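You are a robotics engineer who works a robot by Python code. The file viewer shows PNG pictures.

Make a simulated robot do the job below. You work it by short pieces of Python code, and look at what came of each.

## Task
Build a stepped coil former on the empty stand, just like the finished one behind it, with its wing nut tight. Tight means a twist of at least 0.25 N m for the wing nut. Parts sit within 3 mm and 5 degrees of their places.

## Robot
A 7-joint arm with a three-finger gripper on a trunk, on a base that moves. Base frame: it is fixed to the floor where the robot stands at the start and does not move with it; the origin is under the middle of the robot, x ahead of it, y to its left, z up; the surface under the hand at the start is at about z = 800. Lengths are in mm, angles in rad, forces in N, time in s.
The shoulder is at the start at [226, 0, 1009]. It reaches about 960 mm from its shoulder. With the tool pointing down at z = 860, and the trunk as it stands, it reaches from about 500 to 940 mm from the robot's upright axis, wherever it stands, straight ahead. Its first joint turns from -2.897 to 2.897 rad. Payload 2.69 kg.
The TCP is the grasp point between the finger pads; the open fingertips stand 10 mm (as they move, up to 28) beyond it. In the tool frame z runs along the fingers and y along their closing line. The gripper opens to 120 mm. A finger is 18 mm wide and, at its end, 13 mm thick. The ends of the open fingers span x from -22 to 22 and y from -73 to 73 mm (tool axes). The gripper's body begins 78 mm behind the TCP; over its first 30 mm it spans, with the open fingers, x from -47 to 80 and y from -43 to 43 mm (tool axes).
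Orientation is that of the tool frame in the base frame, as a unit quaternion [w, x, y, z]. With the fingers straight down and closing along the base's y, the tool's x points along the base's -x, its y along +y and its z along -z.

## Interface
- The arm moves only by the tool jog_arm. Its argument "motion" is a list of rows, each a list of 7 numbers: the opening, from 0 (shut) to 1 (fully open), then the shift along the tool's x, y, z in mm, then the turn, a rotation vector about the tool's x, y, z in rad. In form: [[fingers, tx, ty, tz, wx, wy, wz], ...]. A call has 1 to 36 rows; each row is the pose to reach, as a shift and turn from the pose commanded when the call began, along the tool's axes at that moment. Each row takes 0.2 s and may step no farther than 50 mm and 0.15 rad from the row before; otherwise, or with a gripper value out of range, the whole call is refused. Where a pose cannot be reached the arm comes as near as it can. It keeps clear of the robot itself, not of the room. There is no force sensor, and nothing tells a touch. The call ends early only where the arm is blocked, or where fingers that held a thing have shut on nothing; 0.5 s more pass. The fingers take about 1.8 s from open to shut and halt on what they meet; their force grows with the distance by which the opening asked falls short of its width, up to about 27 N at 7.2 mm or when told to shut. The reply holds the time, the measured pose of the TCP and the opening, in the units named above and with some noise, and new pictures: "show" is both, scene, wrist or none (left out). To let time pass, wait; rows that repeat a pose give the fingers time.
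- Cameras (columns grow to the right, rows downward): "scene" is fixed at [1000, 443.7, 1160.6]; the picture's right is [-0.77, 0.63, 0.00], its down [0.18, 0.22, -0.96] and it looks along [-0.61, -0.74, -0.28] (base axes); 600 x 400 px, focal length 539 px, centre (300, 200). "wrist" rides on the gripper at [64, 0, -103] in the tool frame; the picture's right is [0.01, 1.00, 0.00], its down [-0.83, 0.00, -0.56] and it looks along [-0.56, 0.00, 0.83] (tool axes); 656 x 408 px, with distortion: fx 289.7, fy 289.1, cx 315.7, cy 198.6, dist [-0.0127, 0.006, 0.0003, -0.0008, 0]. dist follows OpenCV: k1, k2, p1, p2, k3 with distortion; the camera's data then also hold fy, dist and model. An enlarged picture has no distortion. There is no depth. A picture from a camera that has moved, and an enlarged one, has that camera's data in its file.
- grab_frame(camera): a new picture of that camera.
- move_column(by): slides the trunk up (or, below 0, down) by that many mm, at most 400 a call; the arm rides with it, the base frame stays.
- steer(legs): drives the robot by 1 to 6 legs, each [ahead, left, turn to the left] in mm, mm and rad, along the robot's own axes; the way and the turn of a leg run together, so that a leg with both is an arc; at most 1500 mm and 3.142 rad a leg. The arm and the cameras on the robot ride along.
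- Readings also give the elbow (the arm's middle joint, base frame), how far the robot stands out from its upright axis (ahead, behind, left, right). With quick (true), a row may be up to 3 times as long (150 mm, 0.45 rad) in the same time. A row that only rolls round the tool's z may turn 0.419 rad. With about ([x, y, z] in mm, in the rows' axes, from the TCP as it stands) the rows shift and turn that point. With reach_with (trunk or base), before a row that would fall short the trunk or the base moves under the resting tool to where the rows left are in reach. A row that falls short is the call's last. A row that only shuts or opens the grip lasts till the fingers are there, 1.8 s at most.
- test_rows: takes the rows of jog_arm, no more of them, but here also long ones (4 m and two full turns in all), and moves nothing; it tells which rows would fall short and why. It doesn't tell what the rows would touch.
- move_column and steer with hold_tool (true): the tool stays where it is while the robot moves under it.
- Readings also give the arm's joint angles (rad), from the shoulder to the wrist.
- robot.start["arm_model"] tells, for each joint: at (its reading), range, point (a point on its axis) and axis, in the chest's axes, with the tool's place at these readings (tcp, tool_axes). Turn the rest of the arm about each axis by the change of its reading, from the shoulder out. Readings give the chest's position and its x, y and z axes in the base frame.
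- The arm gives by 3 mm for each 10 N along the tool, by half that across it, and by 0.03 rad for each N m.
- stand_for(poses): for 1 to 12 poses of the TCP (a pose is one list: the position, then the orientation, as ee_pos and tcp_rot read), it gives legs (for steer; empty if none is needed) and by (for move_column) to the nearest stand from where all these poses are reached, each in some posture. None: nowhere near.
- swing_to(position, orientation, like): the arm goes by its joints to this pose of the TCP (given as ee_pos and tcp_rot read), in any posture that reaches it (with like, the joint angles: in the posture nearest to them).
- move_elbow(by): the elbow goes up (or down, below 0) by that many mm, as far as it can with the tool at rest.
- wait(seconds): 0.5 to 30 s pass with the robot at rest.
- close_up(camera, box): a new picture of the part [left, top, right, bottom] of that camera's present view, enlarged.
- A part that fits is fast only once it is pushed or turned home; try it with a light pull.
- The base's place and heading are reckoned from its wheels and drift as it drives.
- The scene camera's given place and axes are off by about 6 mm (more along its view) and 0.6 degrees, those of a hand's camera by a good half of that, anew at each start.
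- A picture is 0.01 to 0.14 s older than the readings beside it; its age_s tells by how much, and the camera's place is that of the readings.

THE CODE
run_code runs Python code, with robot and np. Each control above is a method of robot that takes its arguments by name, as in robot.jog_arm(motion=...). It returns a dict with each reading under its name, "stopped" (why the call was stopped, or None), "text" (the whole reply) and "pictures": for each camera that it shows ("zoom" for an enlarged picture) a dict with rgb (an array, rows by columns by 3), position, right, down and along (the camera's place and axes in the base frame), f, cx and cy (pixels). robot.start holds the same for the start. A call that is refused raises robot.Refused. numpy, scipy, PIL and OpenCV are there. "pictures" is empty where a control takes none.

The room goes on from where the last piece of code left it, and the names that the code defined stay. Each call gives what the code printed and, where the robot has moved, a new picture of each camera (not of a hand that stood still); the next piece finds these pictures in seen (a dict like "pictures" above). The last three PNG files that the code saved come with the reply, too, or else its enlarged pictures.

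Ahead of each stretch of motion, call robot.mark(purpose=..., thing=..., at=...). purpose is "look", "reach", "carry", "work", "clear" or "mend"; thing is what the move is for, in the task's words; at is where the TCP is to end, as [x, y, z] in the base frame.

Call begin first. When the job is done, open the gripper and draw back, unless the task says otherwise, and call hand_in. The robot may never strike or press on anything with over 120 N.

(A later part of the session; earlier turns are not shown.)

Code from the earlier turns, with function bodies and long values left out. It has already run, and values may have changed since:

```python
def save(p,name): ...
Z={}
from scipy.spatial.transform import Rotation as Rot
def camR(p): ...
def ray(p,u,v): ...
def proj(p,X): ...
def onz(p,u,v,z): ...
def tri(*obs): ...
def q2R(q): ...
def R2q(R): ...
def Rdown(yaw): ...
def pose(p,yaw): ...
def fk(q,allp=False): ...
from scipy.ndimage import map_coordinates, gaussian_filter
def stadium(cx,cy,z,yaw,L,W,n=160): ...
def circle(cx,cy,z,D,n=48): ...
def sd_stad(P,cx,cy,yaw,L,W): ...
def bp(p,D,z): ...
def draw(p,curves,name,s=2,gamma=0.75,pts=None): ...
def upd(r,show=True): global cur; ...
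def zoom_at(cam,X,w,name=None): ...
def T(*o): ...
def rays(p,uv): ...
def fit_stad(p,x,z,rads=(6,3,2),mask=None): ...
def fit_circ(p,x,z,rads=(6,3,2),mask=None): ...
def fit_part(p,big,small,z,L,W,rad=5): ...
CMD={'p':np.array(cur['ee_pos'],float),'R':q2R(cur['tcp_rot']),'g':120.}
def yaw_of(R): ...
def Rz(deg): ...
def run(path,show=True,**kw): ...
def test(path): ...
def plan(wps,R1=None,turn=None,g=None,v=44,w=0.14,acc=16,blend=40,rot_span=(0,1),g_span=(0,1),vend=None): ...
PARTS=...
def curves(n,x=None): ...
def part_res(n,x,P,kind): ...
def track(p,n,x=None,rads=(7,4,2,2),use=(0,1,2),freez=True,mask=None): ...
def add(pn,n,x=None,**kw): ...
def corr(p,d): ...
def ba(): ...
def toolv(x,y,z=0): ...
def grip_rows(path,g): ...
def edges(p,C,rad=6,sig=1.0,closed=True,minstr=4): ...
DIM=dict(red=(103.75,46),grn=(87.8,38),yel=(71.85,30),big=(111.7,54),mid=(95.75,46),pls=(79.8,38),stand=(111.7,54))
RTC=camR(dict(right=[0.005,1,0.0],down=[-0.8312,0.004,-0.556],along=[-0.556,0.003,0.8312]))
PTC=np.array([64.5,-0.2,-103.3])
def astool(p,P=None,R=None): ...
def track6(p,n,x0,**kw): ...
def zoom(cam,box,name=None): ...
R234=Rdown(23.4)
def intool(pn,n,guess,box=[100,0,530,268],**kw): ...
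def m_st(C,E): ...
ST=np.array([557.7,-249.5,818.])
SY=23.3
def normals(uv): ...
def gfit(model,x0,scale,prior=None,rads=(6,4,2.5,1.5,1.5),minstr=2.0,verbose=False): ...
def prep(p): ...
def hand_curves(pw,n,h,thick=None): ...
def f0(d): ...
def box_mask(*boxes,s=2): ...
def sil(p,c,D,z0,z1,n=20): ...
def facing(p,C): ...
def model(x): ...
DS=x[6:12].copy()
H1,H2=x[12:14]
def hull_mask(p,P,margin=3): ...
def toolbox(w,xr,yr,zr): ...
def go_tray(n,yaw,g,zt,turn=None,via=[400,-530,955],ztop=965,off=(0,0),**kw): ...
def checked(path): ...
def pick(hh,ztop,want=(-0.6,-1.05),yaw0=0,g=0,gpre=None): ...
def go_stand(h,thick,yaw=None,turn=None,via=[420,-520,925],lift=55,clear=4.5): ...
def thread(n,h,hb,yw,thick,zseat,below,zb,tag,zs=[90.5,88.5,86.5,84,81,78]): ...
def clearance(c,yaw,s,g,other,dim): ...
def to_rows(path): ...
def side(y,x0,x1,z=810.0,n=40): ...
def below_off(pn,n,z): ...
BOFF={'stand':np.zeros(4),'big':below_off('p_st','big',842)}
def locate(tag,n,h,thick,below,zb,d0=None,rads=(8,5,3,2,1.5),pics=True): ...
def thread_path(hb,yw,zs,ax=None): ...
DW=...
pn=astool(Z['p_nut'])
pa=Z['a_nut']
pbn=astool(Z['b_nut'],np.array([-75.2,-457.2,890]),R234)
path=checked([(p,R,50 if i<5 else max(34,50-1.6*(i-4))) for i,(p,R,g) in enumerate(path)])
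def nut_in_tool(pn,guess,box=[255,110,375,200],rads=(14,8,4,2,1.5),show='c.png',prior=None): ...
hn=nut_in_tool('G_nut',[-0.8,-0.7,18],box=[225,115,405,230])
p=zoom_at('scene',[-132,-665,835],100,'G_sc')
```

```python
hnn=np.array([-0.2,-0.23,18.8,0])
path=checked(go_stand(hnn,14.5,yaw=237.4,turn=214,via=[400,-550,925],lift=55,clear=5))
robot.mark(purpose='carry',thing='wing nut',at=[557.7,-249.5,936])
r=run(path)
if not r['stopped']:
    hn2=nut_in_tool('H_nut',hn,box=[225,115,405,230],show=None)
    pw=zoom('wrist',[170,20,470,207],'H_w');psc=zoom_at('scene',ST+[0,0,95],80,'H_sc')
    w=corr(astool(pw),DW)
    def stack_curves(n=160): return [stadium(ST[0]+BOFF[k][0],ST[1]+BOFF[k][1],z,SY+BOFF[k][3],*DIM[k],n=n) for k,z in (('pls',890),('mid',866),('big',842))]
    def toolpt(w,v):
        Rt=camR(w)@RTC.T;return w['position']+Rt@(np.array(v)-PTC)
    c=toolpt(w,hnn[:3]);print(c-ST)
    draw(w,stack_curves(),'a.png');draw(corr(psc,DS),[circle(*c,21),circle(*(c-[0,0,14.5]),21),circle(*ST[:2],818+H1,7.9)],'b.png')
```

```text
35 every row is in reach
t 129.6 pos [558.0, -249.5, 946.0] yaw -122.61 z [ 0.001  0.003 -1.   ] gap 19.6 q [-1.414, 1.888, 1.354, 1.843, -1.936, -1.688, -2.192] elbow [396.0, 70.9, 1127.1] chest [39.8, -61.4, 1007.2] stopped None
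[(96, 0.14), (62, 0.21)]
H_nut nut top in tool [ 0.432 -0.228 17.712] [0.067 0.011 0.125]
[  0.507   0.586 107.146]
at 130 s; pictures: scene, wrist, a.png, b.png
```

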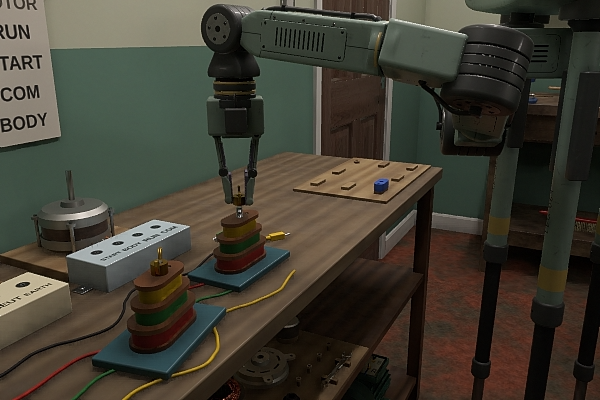

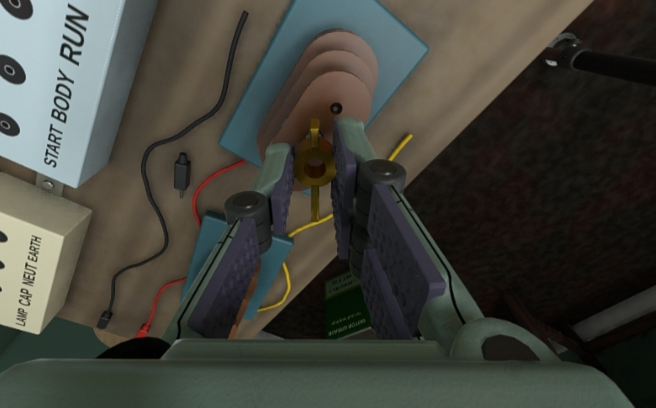

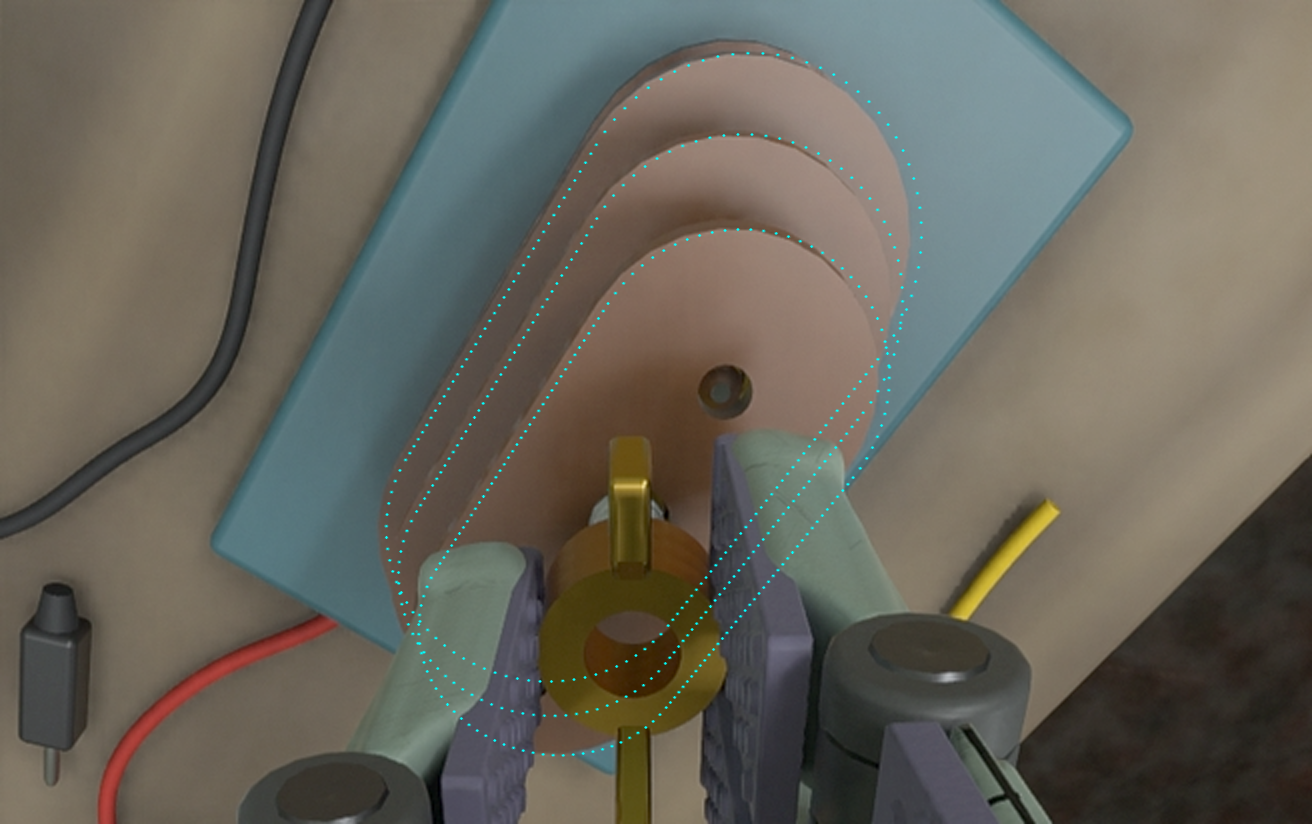

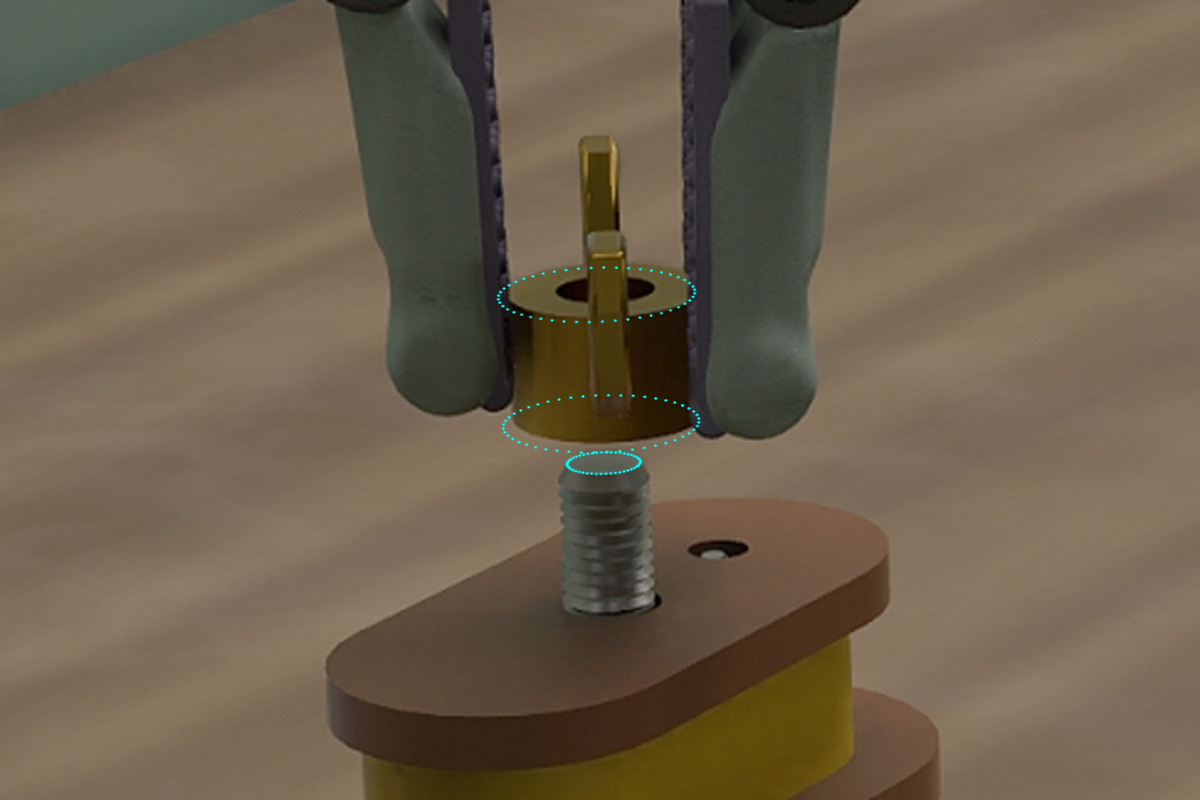

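```python
ang96=np.linspace(0,2*np.pi,96,endpoint=False)
def wrist_stack_model(q,d0,gap,nutbox=True):
    w=corr(q,d0);Rt=camR(w)@RTC.T;cs=stack_curves(240)
    g=gap/2
    occ=[hull_mask(w,toolbox(w,(-11,10),(-g-1,-g-16),(-30,31)),4),hull_mask(w,toolbox(w,(-24,23),(g-1,g+14),(-30,31)),4)]
    if nutbox: occ.append(hull_mask(w,toolbox(w,(-27,27),(-12,12),(5,34)),4))
    out=[]
    for i,C in enumerate(cs):
        uv=proj(w,C);m=np.ones(len(C),bool)
        for o in occ: m&=o(uv)
        out.append((C,m));occ.append(hull_mask(w,np.r_[C,C-[0,0,6]],3))
    for y in (49.72,-49.72):
        C=side(y,-60,60);uv=proj(w,C);m=np.ones(len(C),bool)
        for o in occ: m&=o(uv)
        out.append((C,m))
    b=BOFF['pls'];C=curves('pls',[ST[0]+b[0],ST[1]+b[1],890,SY+b[3]])[2];uv=proj(w,C);out.append((C,occ[0](uv)&occ[1](uv)&(occ[2](uv) if nutbox else True)))
    return out
q=astool(prep(Z['H_w']));a=corr(prep(Z['H_sc']),DS);qn=astool(prep(Z['H_nut']))
d0=DW.copy()
wm=wrist_stack_model(q,d0,19.6)
d1,sd=gfit(lambda x:[(corr(q,x),C,m) for C,m in wm],d0,[1,1,1,.003,.003,.003],lambda x:np.r_[(x-d0)[:3]/3,(x-d0)[3:]/.01],rads=(9,7,5,3,2,1.5,1.5),verbose=True,minstr=1.5);print(d1*[1,1,1,1e3,1e3,1e3],sd*[1,1,1,1e3,1e3,1e3])
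Rt=camR(corr(q,d1))@RTC.T;print('tool z',Rt[:,2],yaw_of(Rt))
rel=(ang96-np.radians(237.4))
def model(x):
    c=x[:3];D,Hh,dh=x[3:6];Rl=Rot.from_rotvec([x[6],x[7],0]).as_matrix()
    f=lambda D,z:circle(0,0,z,D,96)@Rl.T+c
    top,hole,bot=f(D,0),f(dh,0),f(D,-Hh);w=corr(qn,d1);s=abs(np.sin(rel))
    return [(w,top,(s>0.3)&(s<0.8)),(w,hole,None),(w,bot,(s>0.35)&(s<0.75)&(np.cos(rel)>0)),(a,top,(s>0.3)&(s<0.75)),(a,hole,s>0.6),(a,bot,(s<0.75)&(np.cos(rel)<0))]
c=toolpt(corr(q,d1),hn2);print(c-ST)
x0=np.r_[c,20.8,14,10.54,0,0]
x,sd=gfit(model,x0,[1]*6+[.01,.01],lambda x:(x-x0)/[3,3,3,1,1,1,.02,.02],rads=(7,5,3,2,1.5),verbose=True,minstr=1.0);print(x[:3]-ST,x[3:],sd)
draw(corr(q,d1),[C[m] for C,m in wm],'a.png');M=model(x);draw(a,[m[1] for m in M[3:]],'b.png');draw(corr(qn,d1),[m[1] for m in M[:3]],'c.png',s=1)
NUT=x.copy()
```

```text
[(68, 0.18), (105, 0.29), (125, 0.16), (16, 0.09), (6, 0.11), (0, None)]
[ 1.927 -0.222  0.036 -1.755 -1.494 -0.802] [0.132 0.143 0.192 0.863 0.709 0.914]
tool z [ 0.002  0.001 -1.   ] -122.60930666930571
[ -0.74    0.553 108.885]
[(38, 0.08), (96, 0.05), (13, 0.09), (34, 0.09), (56, 0.13), (26, 0.08)]
[ -0.371   1.105 107.635] [20.987 14.002 10.691 -0.001  0.002] [0.011 0.012 0.016 0.027 0.036 0.018 0.002 0.002]
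at 130 s; pictures: a.png, b.png, c.png
```

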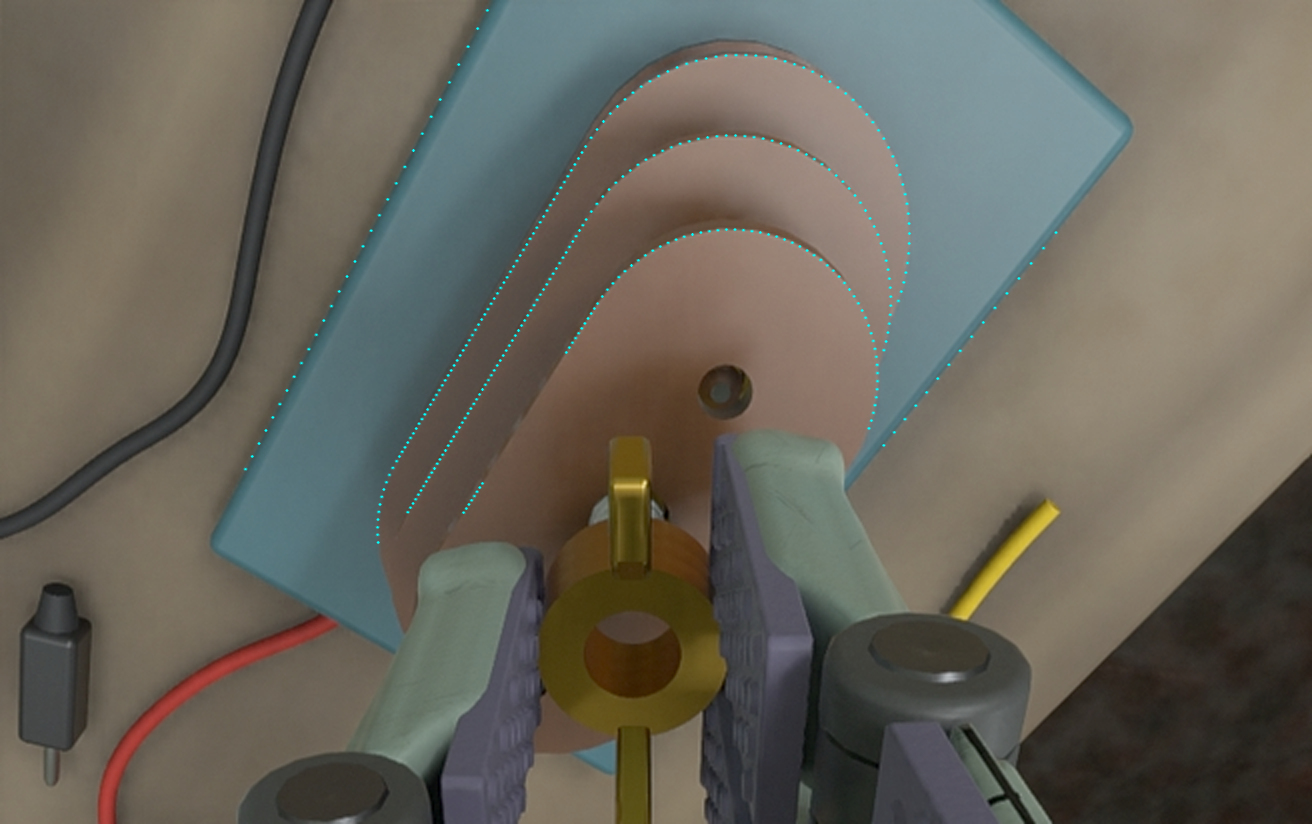

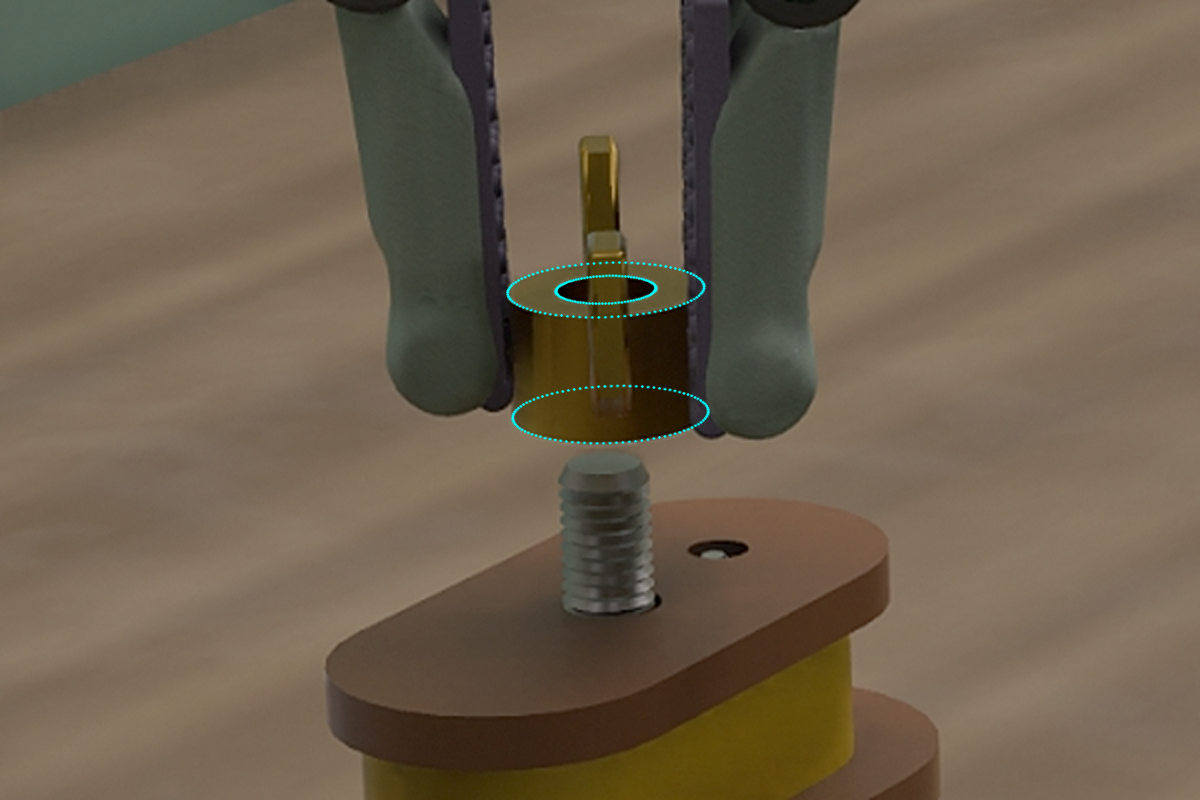

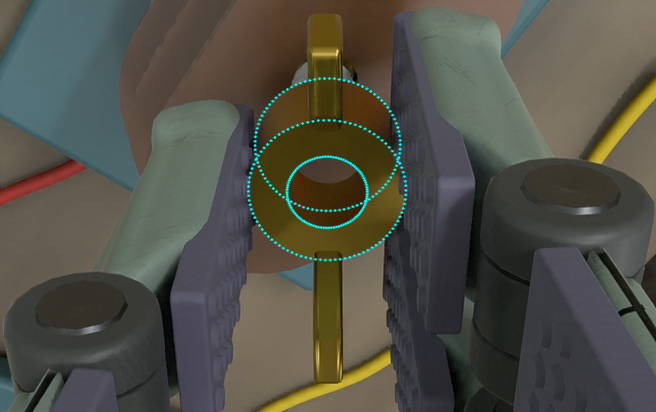

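```python
ND,NH,NB=21.0,14.0,10.69
def nut_in_tool(pn,guess,box=[225,115,405,230],rads=(10,6,4,2,1.5),show=None,wing=0):
    p=prep(zoom('wrist',box,pn));q=astool(p,np.zeros(3),Rdown(0))
    s=abs(np.sin(ang96));m=(abs(np.sin(ang96-np.radians(wing)))>0.33)&(s<0.85)
    model=lambda x:[(q,circle(x[0],-x[1],-x[2],NB,96),None),(q,circle(x[0],-x[1],-x[2],ND,96),m)]
    g=np.array(guess[:3],float)
    x,sd=gfit(model,g,[1,1,1],lambda x:(x-g)/[0.5,1,3],rads=rads,minstr=1.0)
    print(pn,'nut top in tool',x)
    if show: draw(q,[c[1] for c in model(x)],show)
    return x
def nut_scene(pn,zguess,show='b.png',rads=(12,8,5,3,2)):
    a=corr(prep(zoom('scene',[200,188,280,241],pn)),DS);s=abs(np.sin(rel));rt=np.array([*camR(a)[:2,0],0])
    def model(x):
        c=ST+rt*x[0]+[0,0,x[1]]
        return [(a,circle(c[0],c[1],c[2]+NH,ND,96),(s>0.3)&(s<0.75)),(a,circle(c[0],c[1],c[2]+NH,NB,96),s>0.6),(a,circle(*c,ND,96),(s<0.75)&(np.cos(rel)<0))]
    # coarse search over height
    g=np.sqrt(sum(np.gradient(c,axis=0)**2 for c in a['_g1.0']))
    zs=np.arange(zguess-4,zguess+6,0.1);sc=[]
    for z in zs:
        uv=np.vstack([proj(a,C[m]) for _,C,m in model([0,z])]);sc.append(np.sqrt(map_coordinates(g,[uv[:,1]-.5,uv[:,0]-.5],order=1)).mean())
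    x0=np.array([0,zs[np.argmax(sc)]])
    x,sd=gfit(model,x0,[1,1],lambda x:(x-x0)/3,rads=(3,2,1.5),minstr=1.0)
    print(pn,'nut underside %.2f above the stand plate (%.2f above the top plate), side offset %.2f'%(x[1],x[1]-72,x[0]))
    if show: draw(a,[m[1] for m in model(x)],show)
    return x[1]
hb=NUT[:3]-[0,0,NH];hb[:2]=ST[:2]+0.75*(hb[:2]-ST[:2])
ZOFF=CMD['p'][2]-(hb[2]-818)
run(thread_path(hb,SY,[92,90,88.3,86.8,85.5,84.5]))
zn=nut_scene('I_sc',85);hn=nut_in_tool('I_nut',[-0.23,-0.23,18.96],show='c.png')
```

```text
t 131.2 pos [558.6, -251.0, 937.2] yaw -122.51 z [ 0.001  0.007 -1.   ] gap 19.6 q [-1.41, 1.888, 1.379, 1.852, -1.929, -1.665, -2.196] elbow [394.5, 65.3, 1126.7] chest [39.9, -61.2, 1007.7] stopped None
I_sc nut underside 84.33 above the stand plate (12.33 above the top plate), side offset -0.46
I_nut nut top in tool [-0.316 -0.229 19.106]
at 131 s; pictures: scene, wrist, b.png, c.png
```

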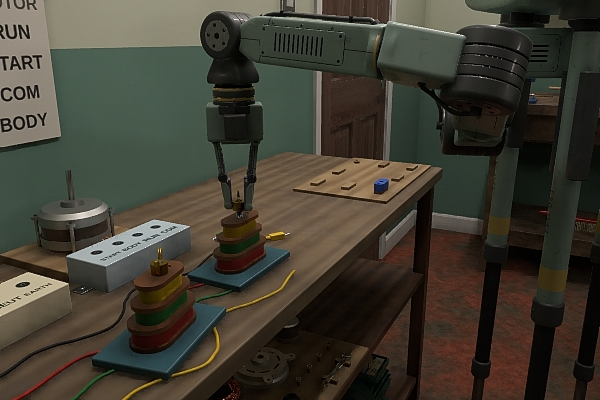

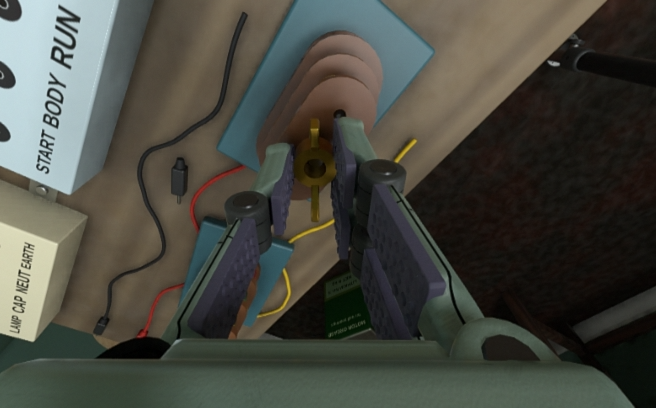

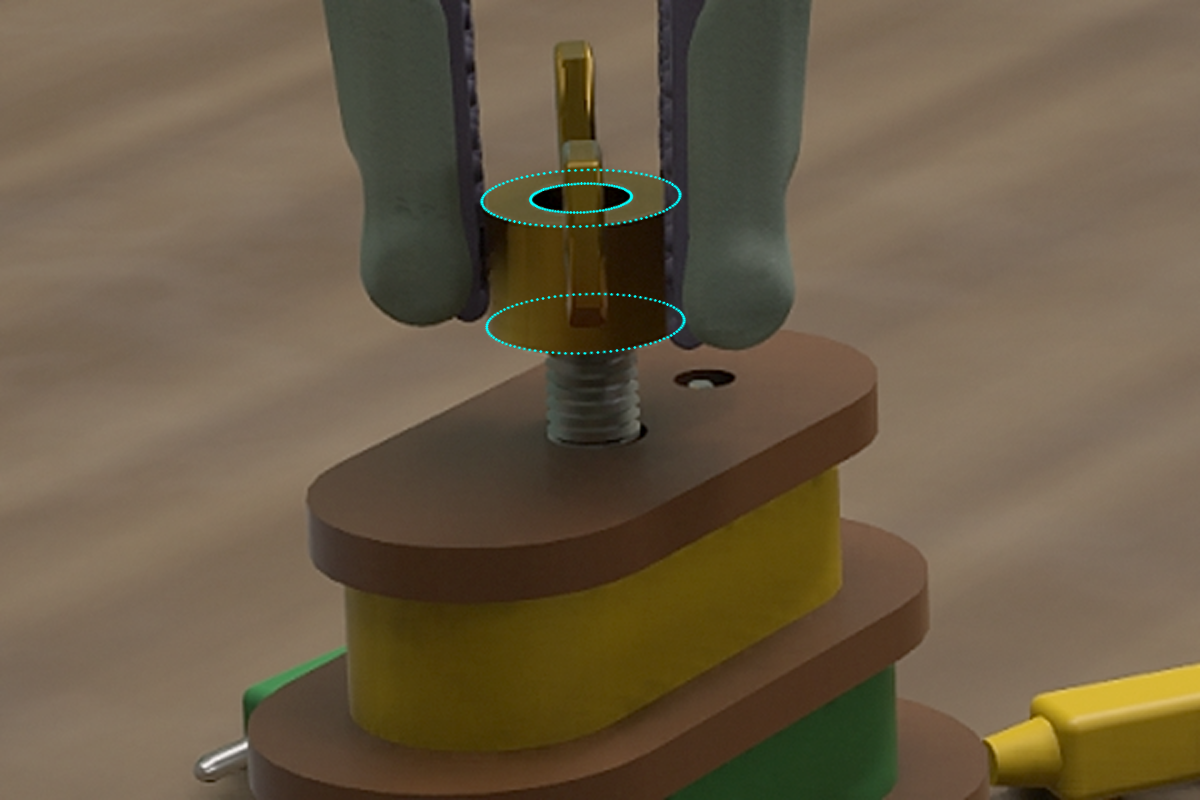

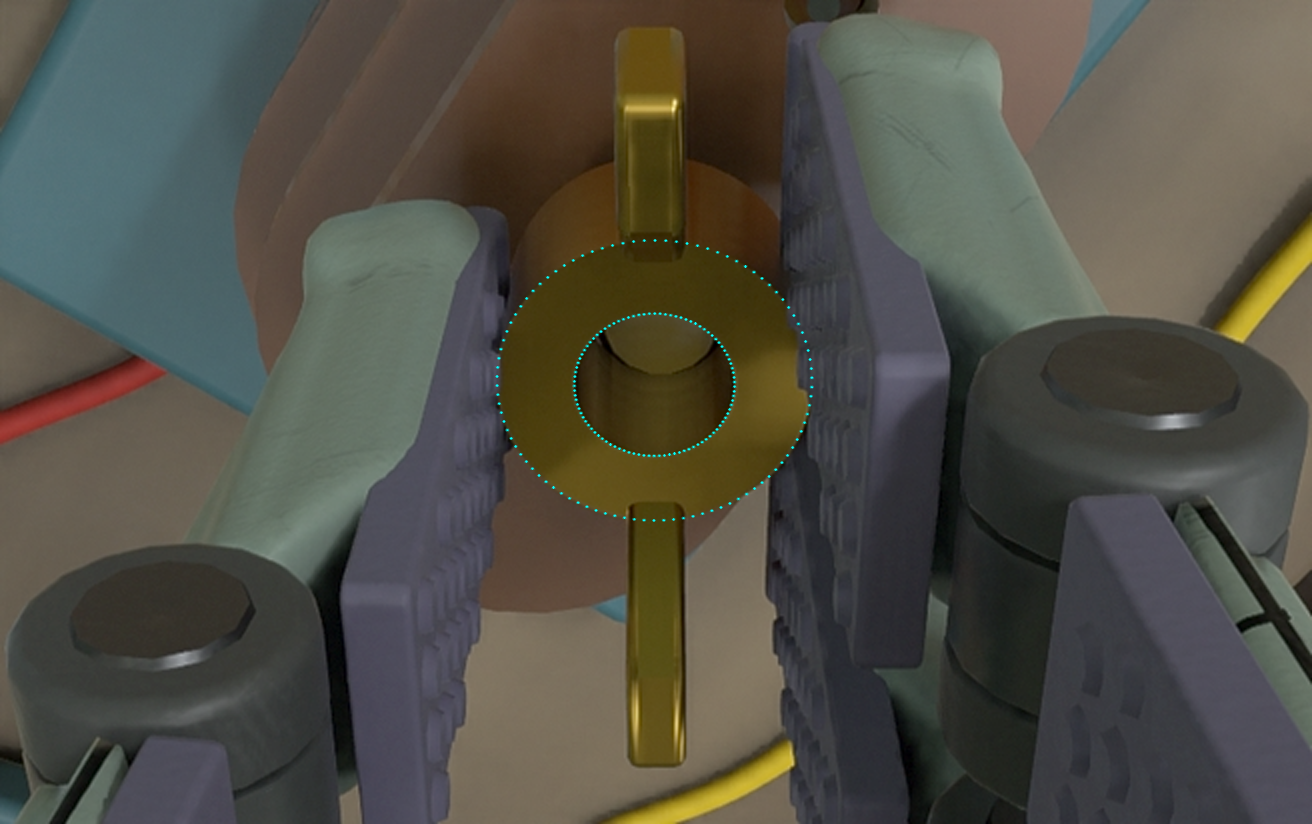

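```python
rt=np.array([*camR(corr(Z['I_sc'],DS))[:2,0],0])
zc=84.5
for k in range(3):
    P=CMD['p']+(rt*0.25 if k==0 else 0)
    run([(P-[0,0,d],CMD['R'],0) for d in (1.2,2.4,3.5)]);zc-=3.5
    zn=nut_scene('J_sc%d'%k,zc);hn=nut_in_tool('J_nut%d'%k,hn,show='c.png')
    print('commanded',zc,'lag',zn-zc)
    if zn-zc>0.9: break
```

```text
t 132.0 pos [559.2, -249.9, 932.1] yaw -122.51 z [-0.001  0.006 -1.   ] gap 19.6 q [-1.412, 1.883, 1.381, 1.857, -1.923, -1.662, -2.197] elbow [397.9, 69.0, 1124.4] chest [39.8, -61.2, 1007.7] stopped None
J_sc0 nut underside 81.42 above the stand plate (9.42 above the top plate), side offset -0.06
J_nut0 nut top in tool [-0.303 -0.233 19.091]
commanded 81.0 lag 0.42339909517612284
t 132.8 pos [559.0, -249.9, 928.3] yaw -122.51 z [-0.     0.004 -1.   ] gap 19.6 q [-1.414, 1.878, 1.386, 1.861, -1.918, -1.656, -2.197] elbow [393.7, 71.0, 1122.0] chest [39.8, -61.3, 1007.7] stopped None
J_sc1 nut underside 77.70 above the stand plate (5.70 above the top plate), side offset -0.00
J_nut1 nut top in tool [-0.456 -0.214 19.346]
commanded 77.5 lag 0.2038690630094777
t 133.5 pos [559.0, -249.8, 928.3] yaw -122.51 z [-0.     0.004 -1.   ] gap 19.6 q [-1.414, 1.876, 1.386, 1.861, -1.916, -1.656, -2.197] elbow [393.7, 71.0, 1122.0] chest [39.8, -61.7, 1008.2] stopped None
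J_sc2 nut underside 77.69 above the stand plate (5.69 above the top plate), side offset 0.02
J_nut2 nut top in tool [-0.464 -0.211 19.358]
commanded 74.0 lag 3.6854890157118945
at 134 s; pictures: scene, wrist, b.png, c.png
```

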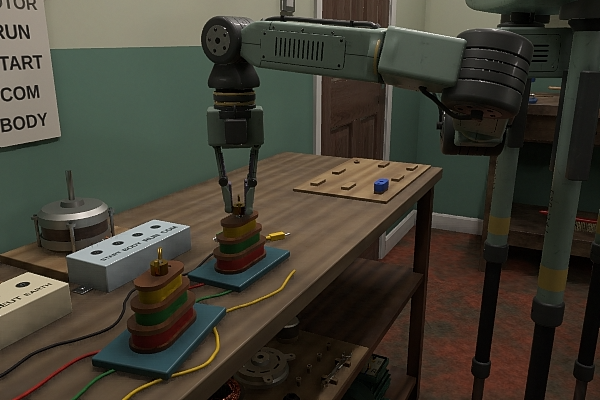

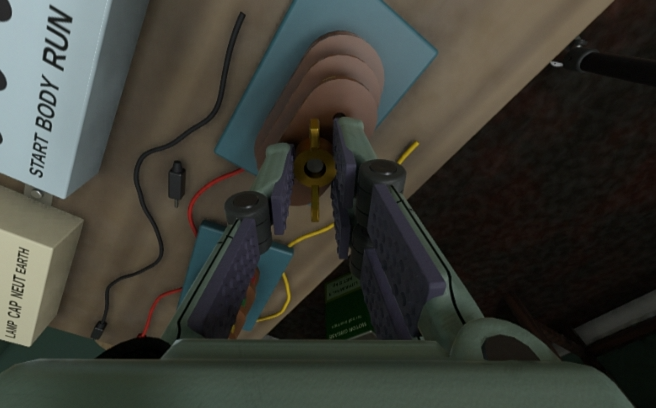

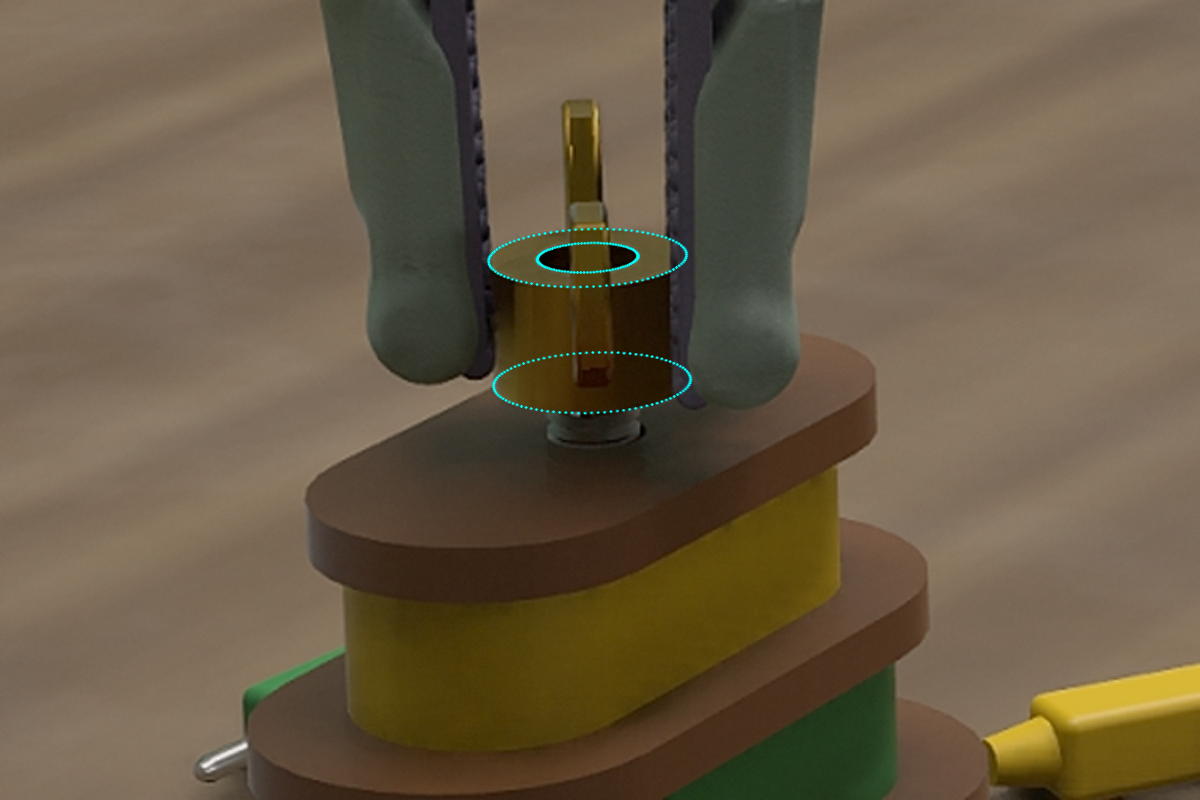

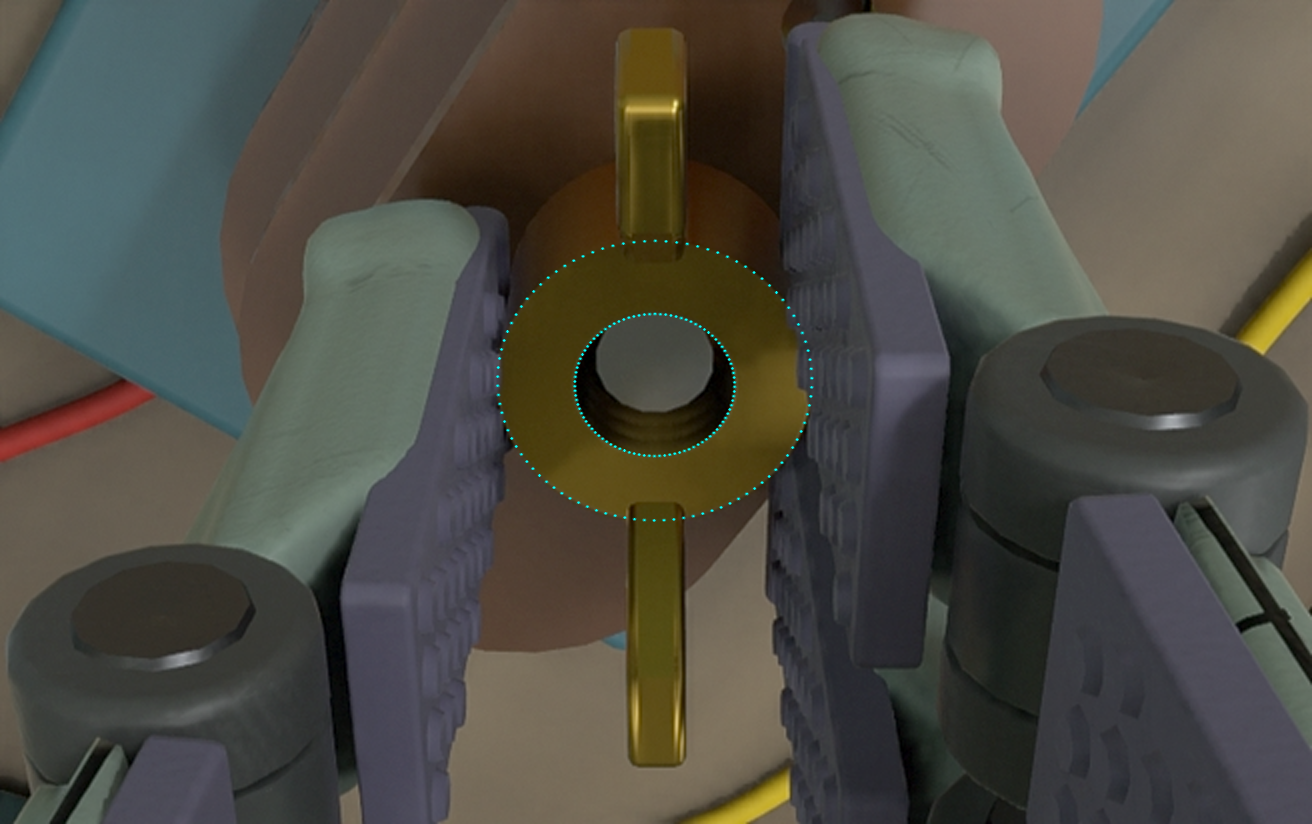

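```python
ECC=np.array([0.25,0.85,0])
def roll(angles,gs,dz=0.0,show=True):
    """angles: clockwise from above (rad), about the nut's axis; dz: down"""
    n=len(angles);gs=gs if hasattr(gs,'__len__') else [gs]*n
    tot=angles[-1]
    rows=[[float(g/120),0,0,float(dz*(a/tot if tot else 1)),0,0,float(a)] for a,g in zip(angles,gs)]
    try: r=robot.jog_arm(motion=rows,about=ECC.tolist())
    except robot.Refused as e:
        print('refused:',e);raise
    R1=CMD['R']@Rot.from_rotvec([0,0,tot]).as_matrix()
    CMD['p']=CMD['p']+CMD['R']@(ECC+[0,0,dz])-R1@ECC;CMD['R']=R1;CMD['g']=gs[-1]
    upd(r,show)
    if r['stopped'] or 'short' in r['text']: print('!!',r['text'])
    return r
def half(sign=1,tot=np.pi):
    s=np.array([.14,.3,.38,.38,.38,.38,.38,.38,.3,.14]);return list(sign*np.cumsum(s)/s.sum()*tot)
def hand_pose(tag,d0,gap=19.6,show=None):
    q=astool(prep(zoom('wrist',[170,20,470,207],tag)));wm=wrist_stack_model(q,d0,gap)
    d,sd=gfit(lambda x:[(corr(q,x),C,m) for C,m in wm],d0,[1,1,1,.003,.003,.003],lambda x:np.r_[(x-d0)[:3]/3,(x-d0)[3:]/.01],rads=(9,7,5,3,2,1.5,1.5),minstr=1.5)
    w=corr(q,d);Rt=camR(w)@RTC.T;P=w['position']-Rt@PTC;lag=(yaw_of(Rt)-yaw_of(CMD['R'])+180)%360-180
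    print(tag,'hand - commanded',P-CMD['p'],'yaw lag %.2f deg'%lag,'tool z',Rt[:,2])
    if show: draw(w,[C[m] for C,m in wm if m.any()],show)
    return d,lag,P
robot.mark(purpose='work',thing='wing nut',at=[558,-250,924])
roll(half(),0)
zn=nut_scene('K_sc',76);hn=nut_in_tool('K_nut',hn,show='c.png')
def dguess(dz): return np.r_[np.array([1.5,-0.7,0])+RTC.T@[0,0,-dz],[-.002,-.002,-.002]]
d,lag,P=hand_pose('K_w',dguess(zn-zc),show='a.png')
```

```text
t 135.9 pos [556.1, -249.1, 928.4] yaw 57.74 z [ 0.004  0.005 -1.   ] gap 19.6 q [-1.4, 1.796, 1.326, 1.871, -1.857, -1.733, 0.904] elbow [405.9, 72.8, 1098.0] chest [39.6, -62.3, 1007.7] stopped None
K_sc nut underside 76.94 above the stand plate (4.94 above the top plate), side offset -0.03
K_nut nut top in tool [-0.413 -0.184 18.989]
K_w hand - commanded [1.362 0.86  2.988] yaw lag 0.41 deg tool z [-0.002 -0.003 -1.   ]
at 136 s; pictures: scene, wrist, b.png, c.png, a.png
```

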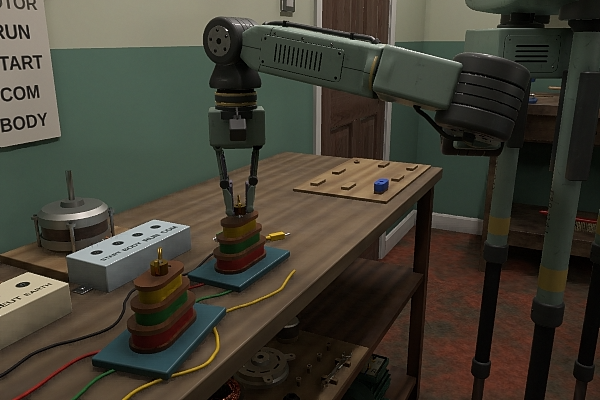

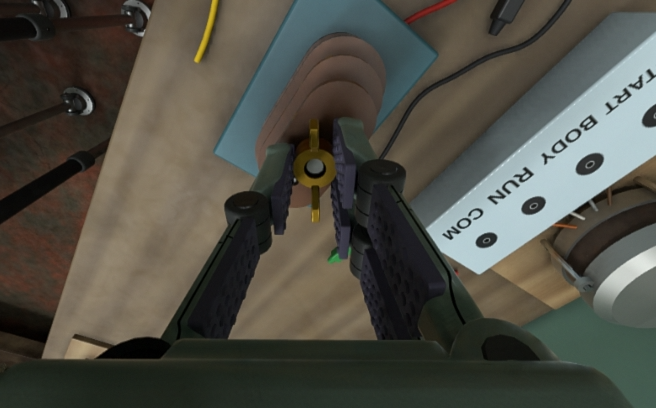

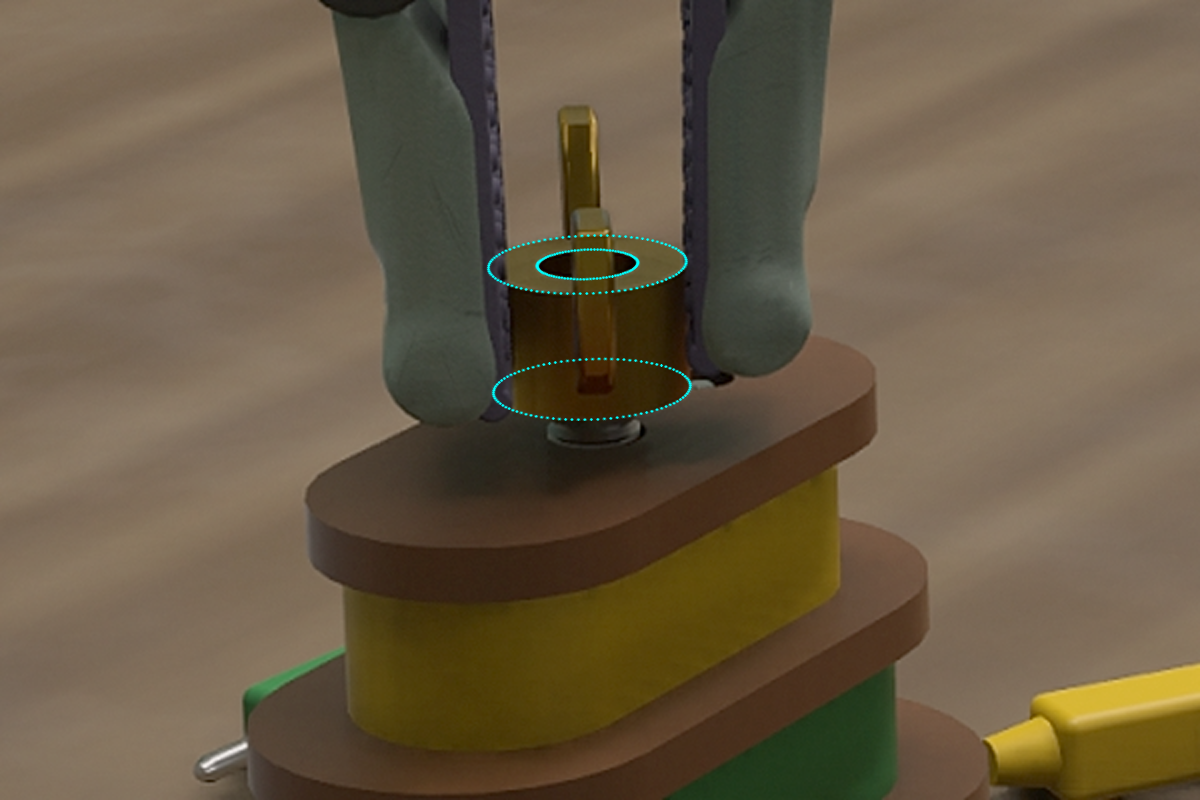

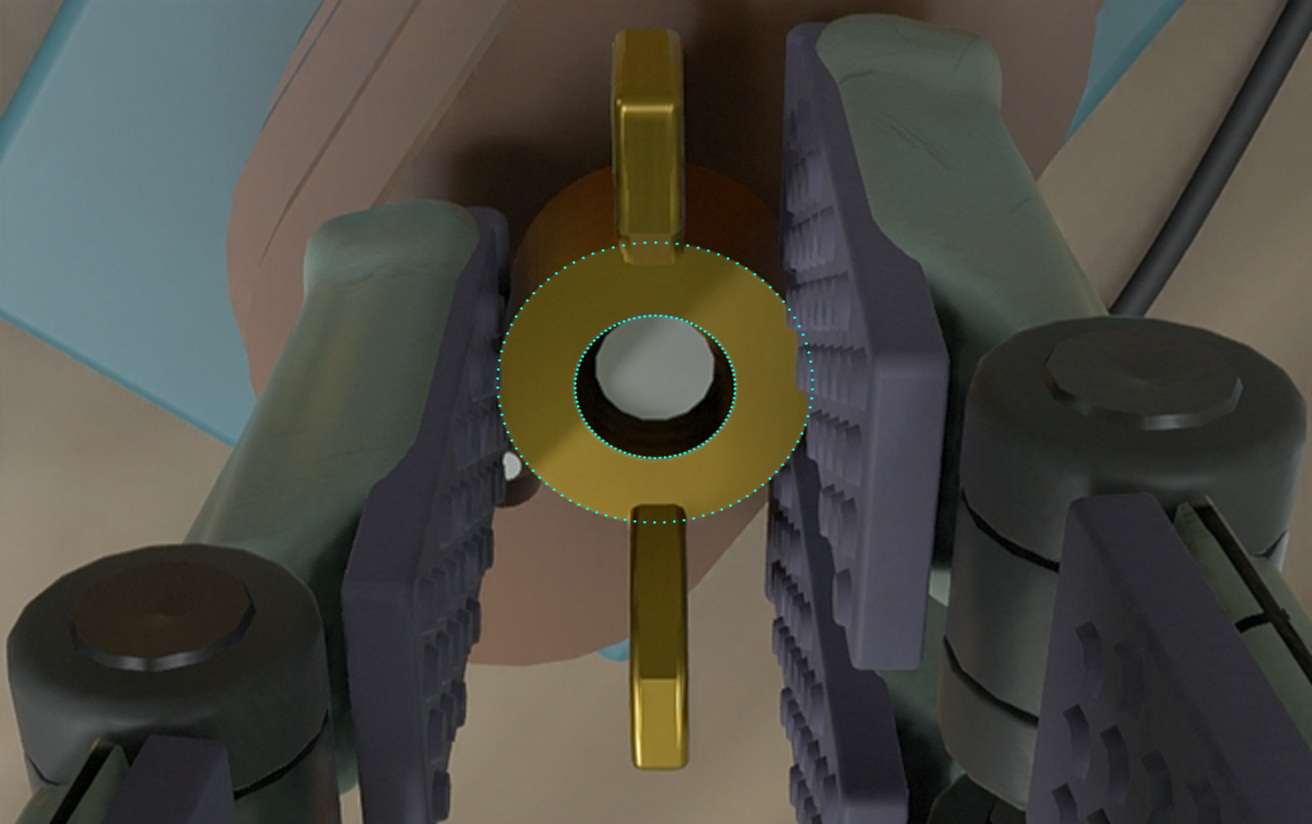

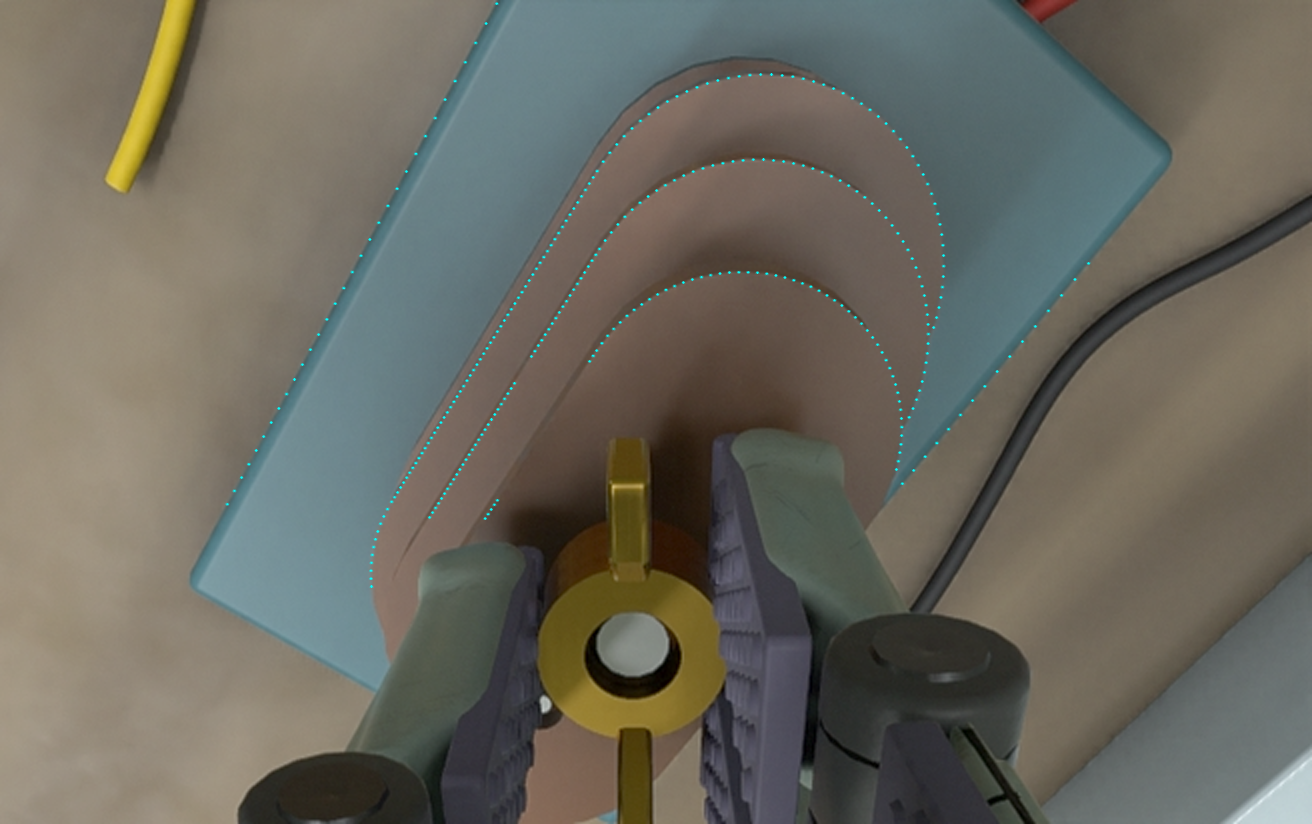

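```python
pw_=astool(Z['F_nut'],np.zeros(3),Rdown(0))
print('wing tip radius',[ (onz(pw_,323,43.5,-45.8+h)[0]-onz(pw_,323,396,-45.8+h)[0])/2 for h in (2,6,10)], [ (onz(pw_,323,75,-45.8+h)[0],onz(pw_,323,396,-45.8+h)[0]) for h in (6,8,10)])
def cycle(pre=np.zeros(3),back=np.pi,fwd=np.pi,dz=0.75,steps=None,show=True):
    t=CMD['R'].T@pre;rows=[]
    if np.linalg.norm(pre)>0.2: rows.append([0,*t,0,0,0])
    else: t=np.zeros(3)
    G=64/120
    rows.append([G,*t,0,0,0])
    rows+=[[G,*t,0,0,a] for a in half(-1,back)]
    rows.append([0,*t,0,0,-back])
    A=half(1,fwd) if steps is None else list(np.cumsum(steps))
    for i,a in enumerate(A): rows.append([0,*(t+[0,0,dz if i==len(A)-1 else dz/2]),0,0,a-back])
    r=robot.jog_arm(motion=[[float(v) for v in row] for row in rows],about=ECC.tolist())
    R1=CMD['R']@Rot.from_rotvec([0,0,rows[-1][6]]).as_matrix()
    CMD['p']=CMD['p']+CMD['R']@(ECC+rows[-1][1:4])-R1@ECC;CMD['R']=R1;CMD['g']=0
    upd(r,show)
    if r['stopped'] or 'short' in r['text']: print('!!',r['text']);raise RuntimeError
def wing_angle(pn,hn,guess=0):
    q=astool(prep(Z[pn]),np.zeros(3),Rdown(0));c=np.array([hn[0],-hn[1],-hn[2]])
    def model(x):
        a=np.radians(x[0]);d=np.array([np.cos(a),np.sin(a),0]);n=np.array([-d[1],d[0],0])
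        return [(q,np.array([c+s*r*d+(t*2.0+x[1])*n+[0,0,7.5] for r in np.linspace(17.5,22,10)]),None) for s in (1,-1) for t in (1,-1)]
    x,_=gfit(model,[guess,0],[1,1],lambda x:np.array([(x[0]-guess)/5,x[1]/0.5]),rads=(3,2),minstr=1.0);return x[0]
def check(tag,zg,wing=0):
    global zn,hn,WA
    zn=nut_scene(tag+'_sc',zg);hn=nut_in_tool(tag+'_nut',hn,show='c.png',wing=wing)
    d,lag,P=hand_pose(tag+'_w',dguess(0));WA=wing_angle(tag+'_nut',hn,wing);print('wing behind the hand by %.2f deg'%WA);return lag
print(wing_angle('J_nut2',hn,0.5),wing_angle('K_nut',hn,1))
cycle(pre=np.array([-0.3,0.5,2.9]))
check('L',76.2,1)
```

```text
wing tip radius [np.float64(27.208222794615835), np.float64(26.468366294422342), np.float64(25.728509794228852)] [(np.float64(19.5387991669429), np.float64(-29.4197379016491)), (np.float64(20.16718771806878), np.float64(-28.107093067244506)), (np.float64(20.79557626919467), np.float64(-26.794448232839912))]
0.8893865041872138 1.0843522532445684
t 142.8 pos [557.2, -249.3, 928.1] yaw 57.39 z [ 0.001 -0.002 -1.   ] gap 19.1 q [-1.4, 1.782, 1.321, 1.871, -1.852, -1.738, 0.913] elbow [406.4, 69.5, 1091.0] chest [39.0, -60.5, 1008.1] stopped None
L_sc nut underside 76.21 above the stand plate (4.21 above the top plate), side offset 0.00
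L_nut nut top in tool [-0.83  -0.179 19.172]
L_w hand - commanded [ 1.866  0.684 -0.023] yaw lag 0.05 deg tool z [-0.006 -0.008 -1.   ]
wing behind the hand by 1.39 deg
at 143 s; pictures: scene, wrist, b.png, c.png
```

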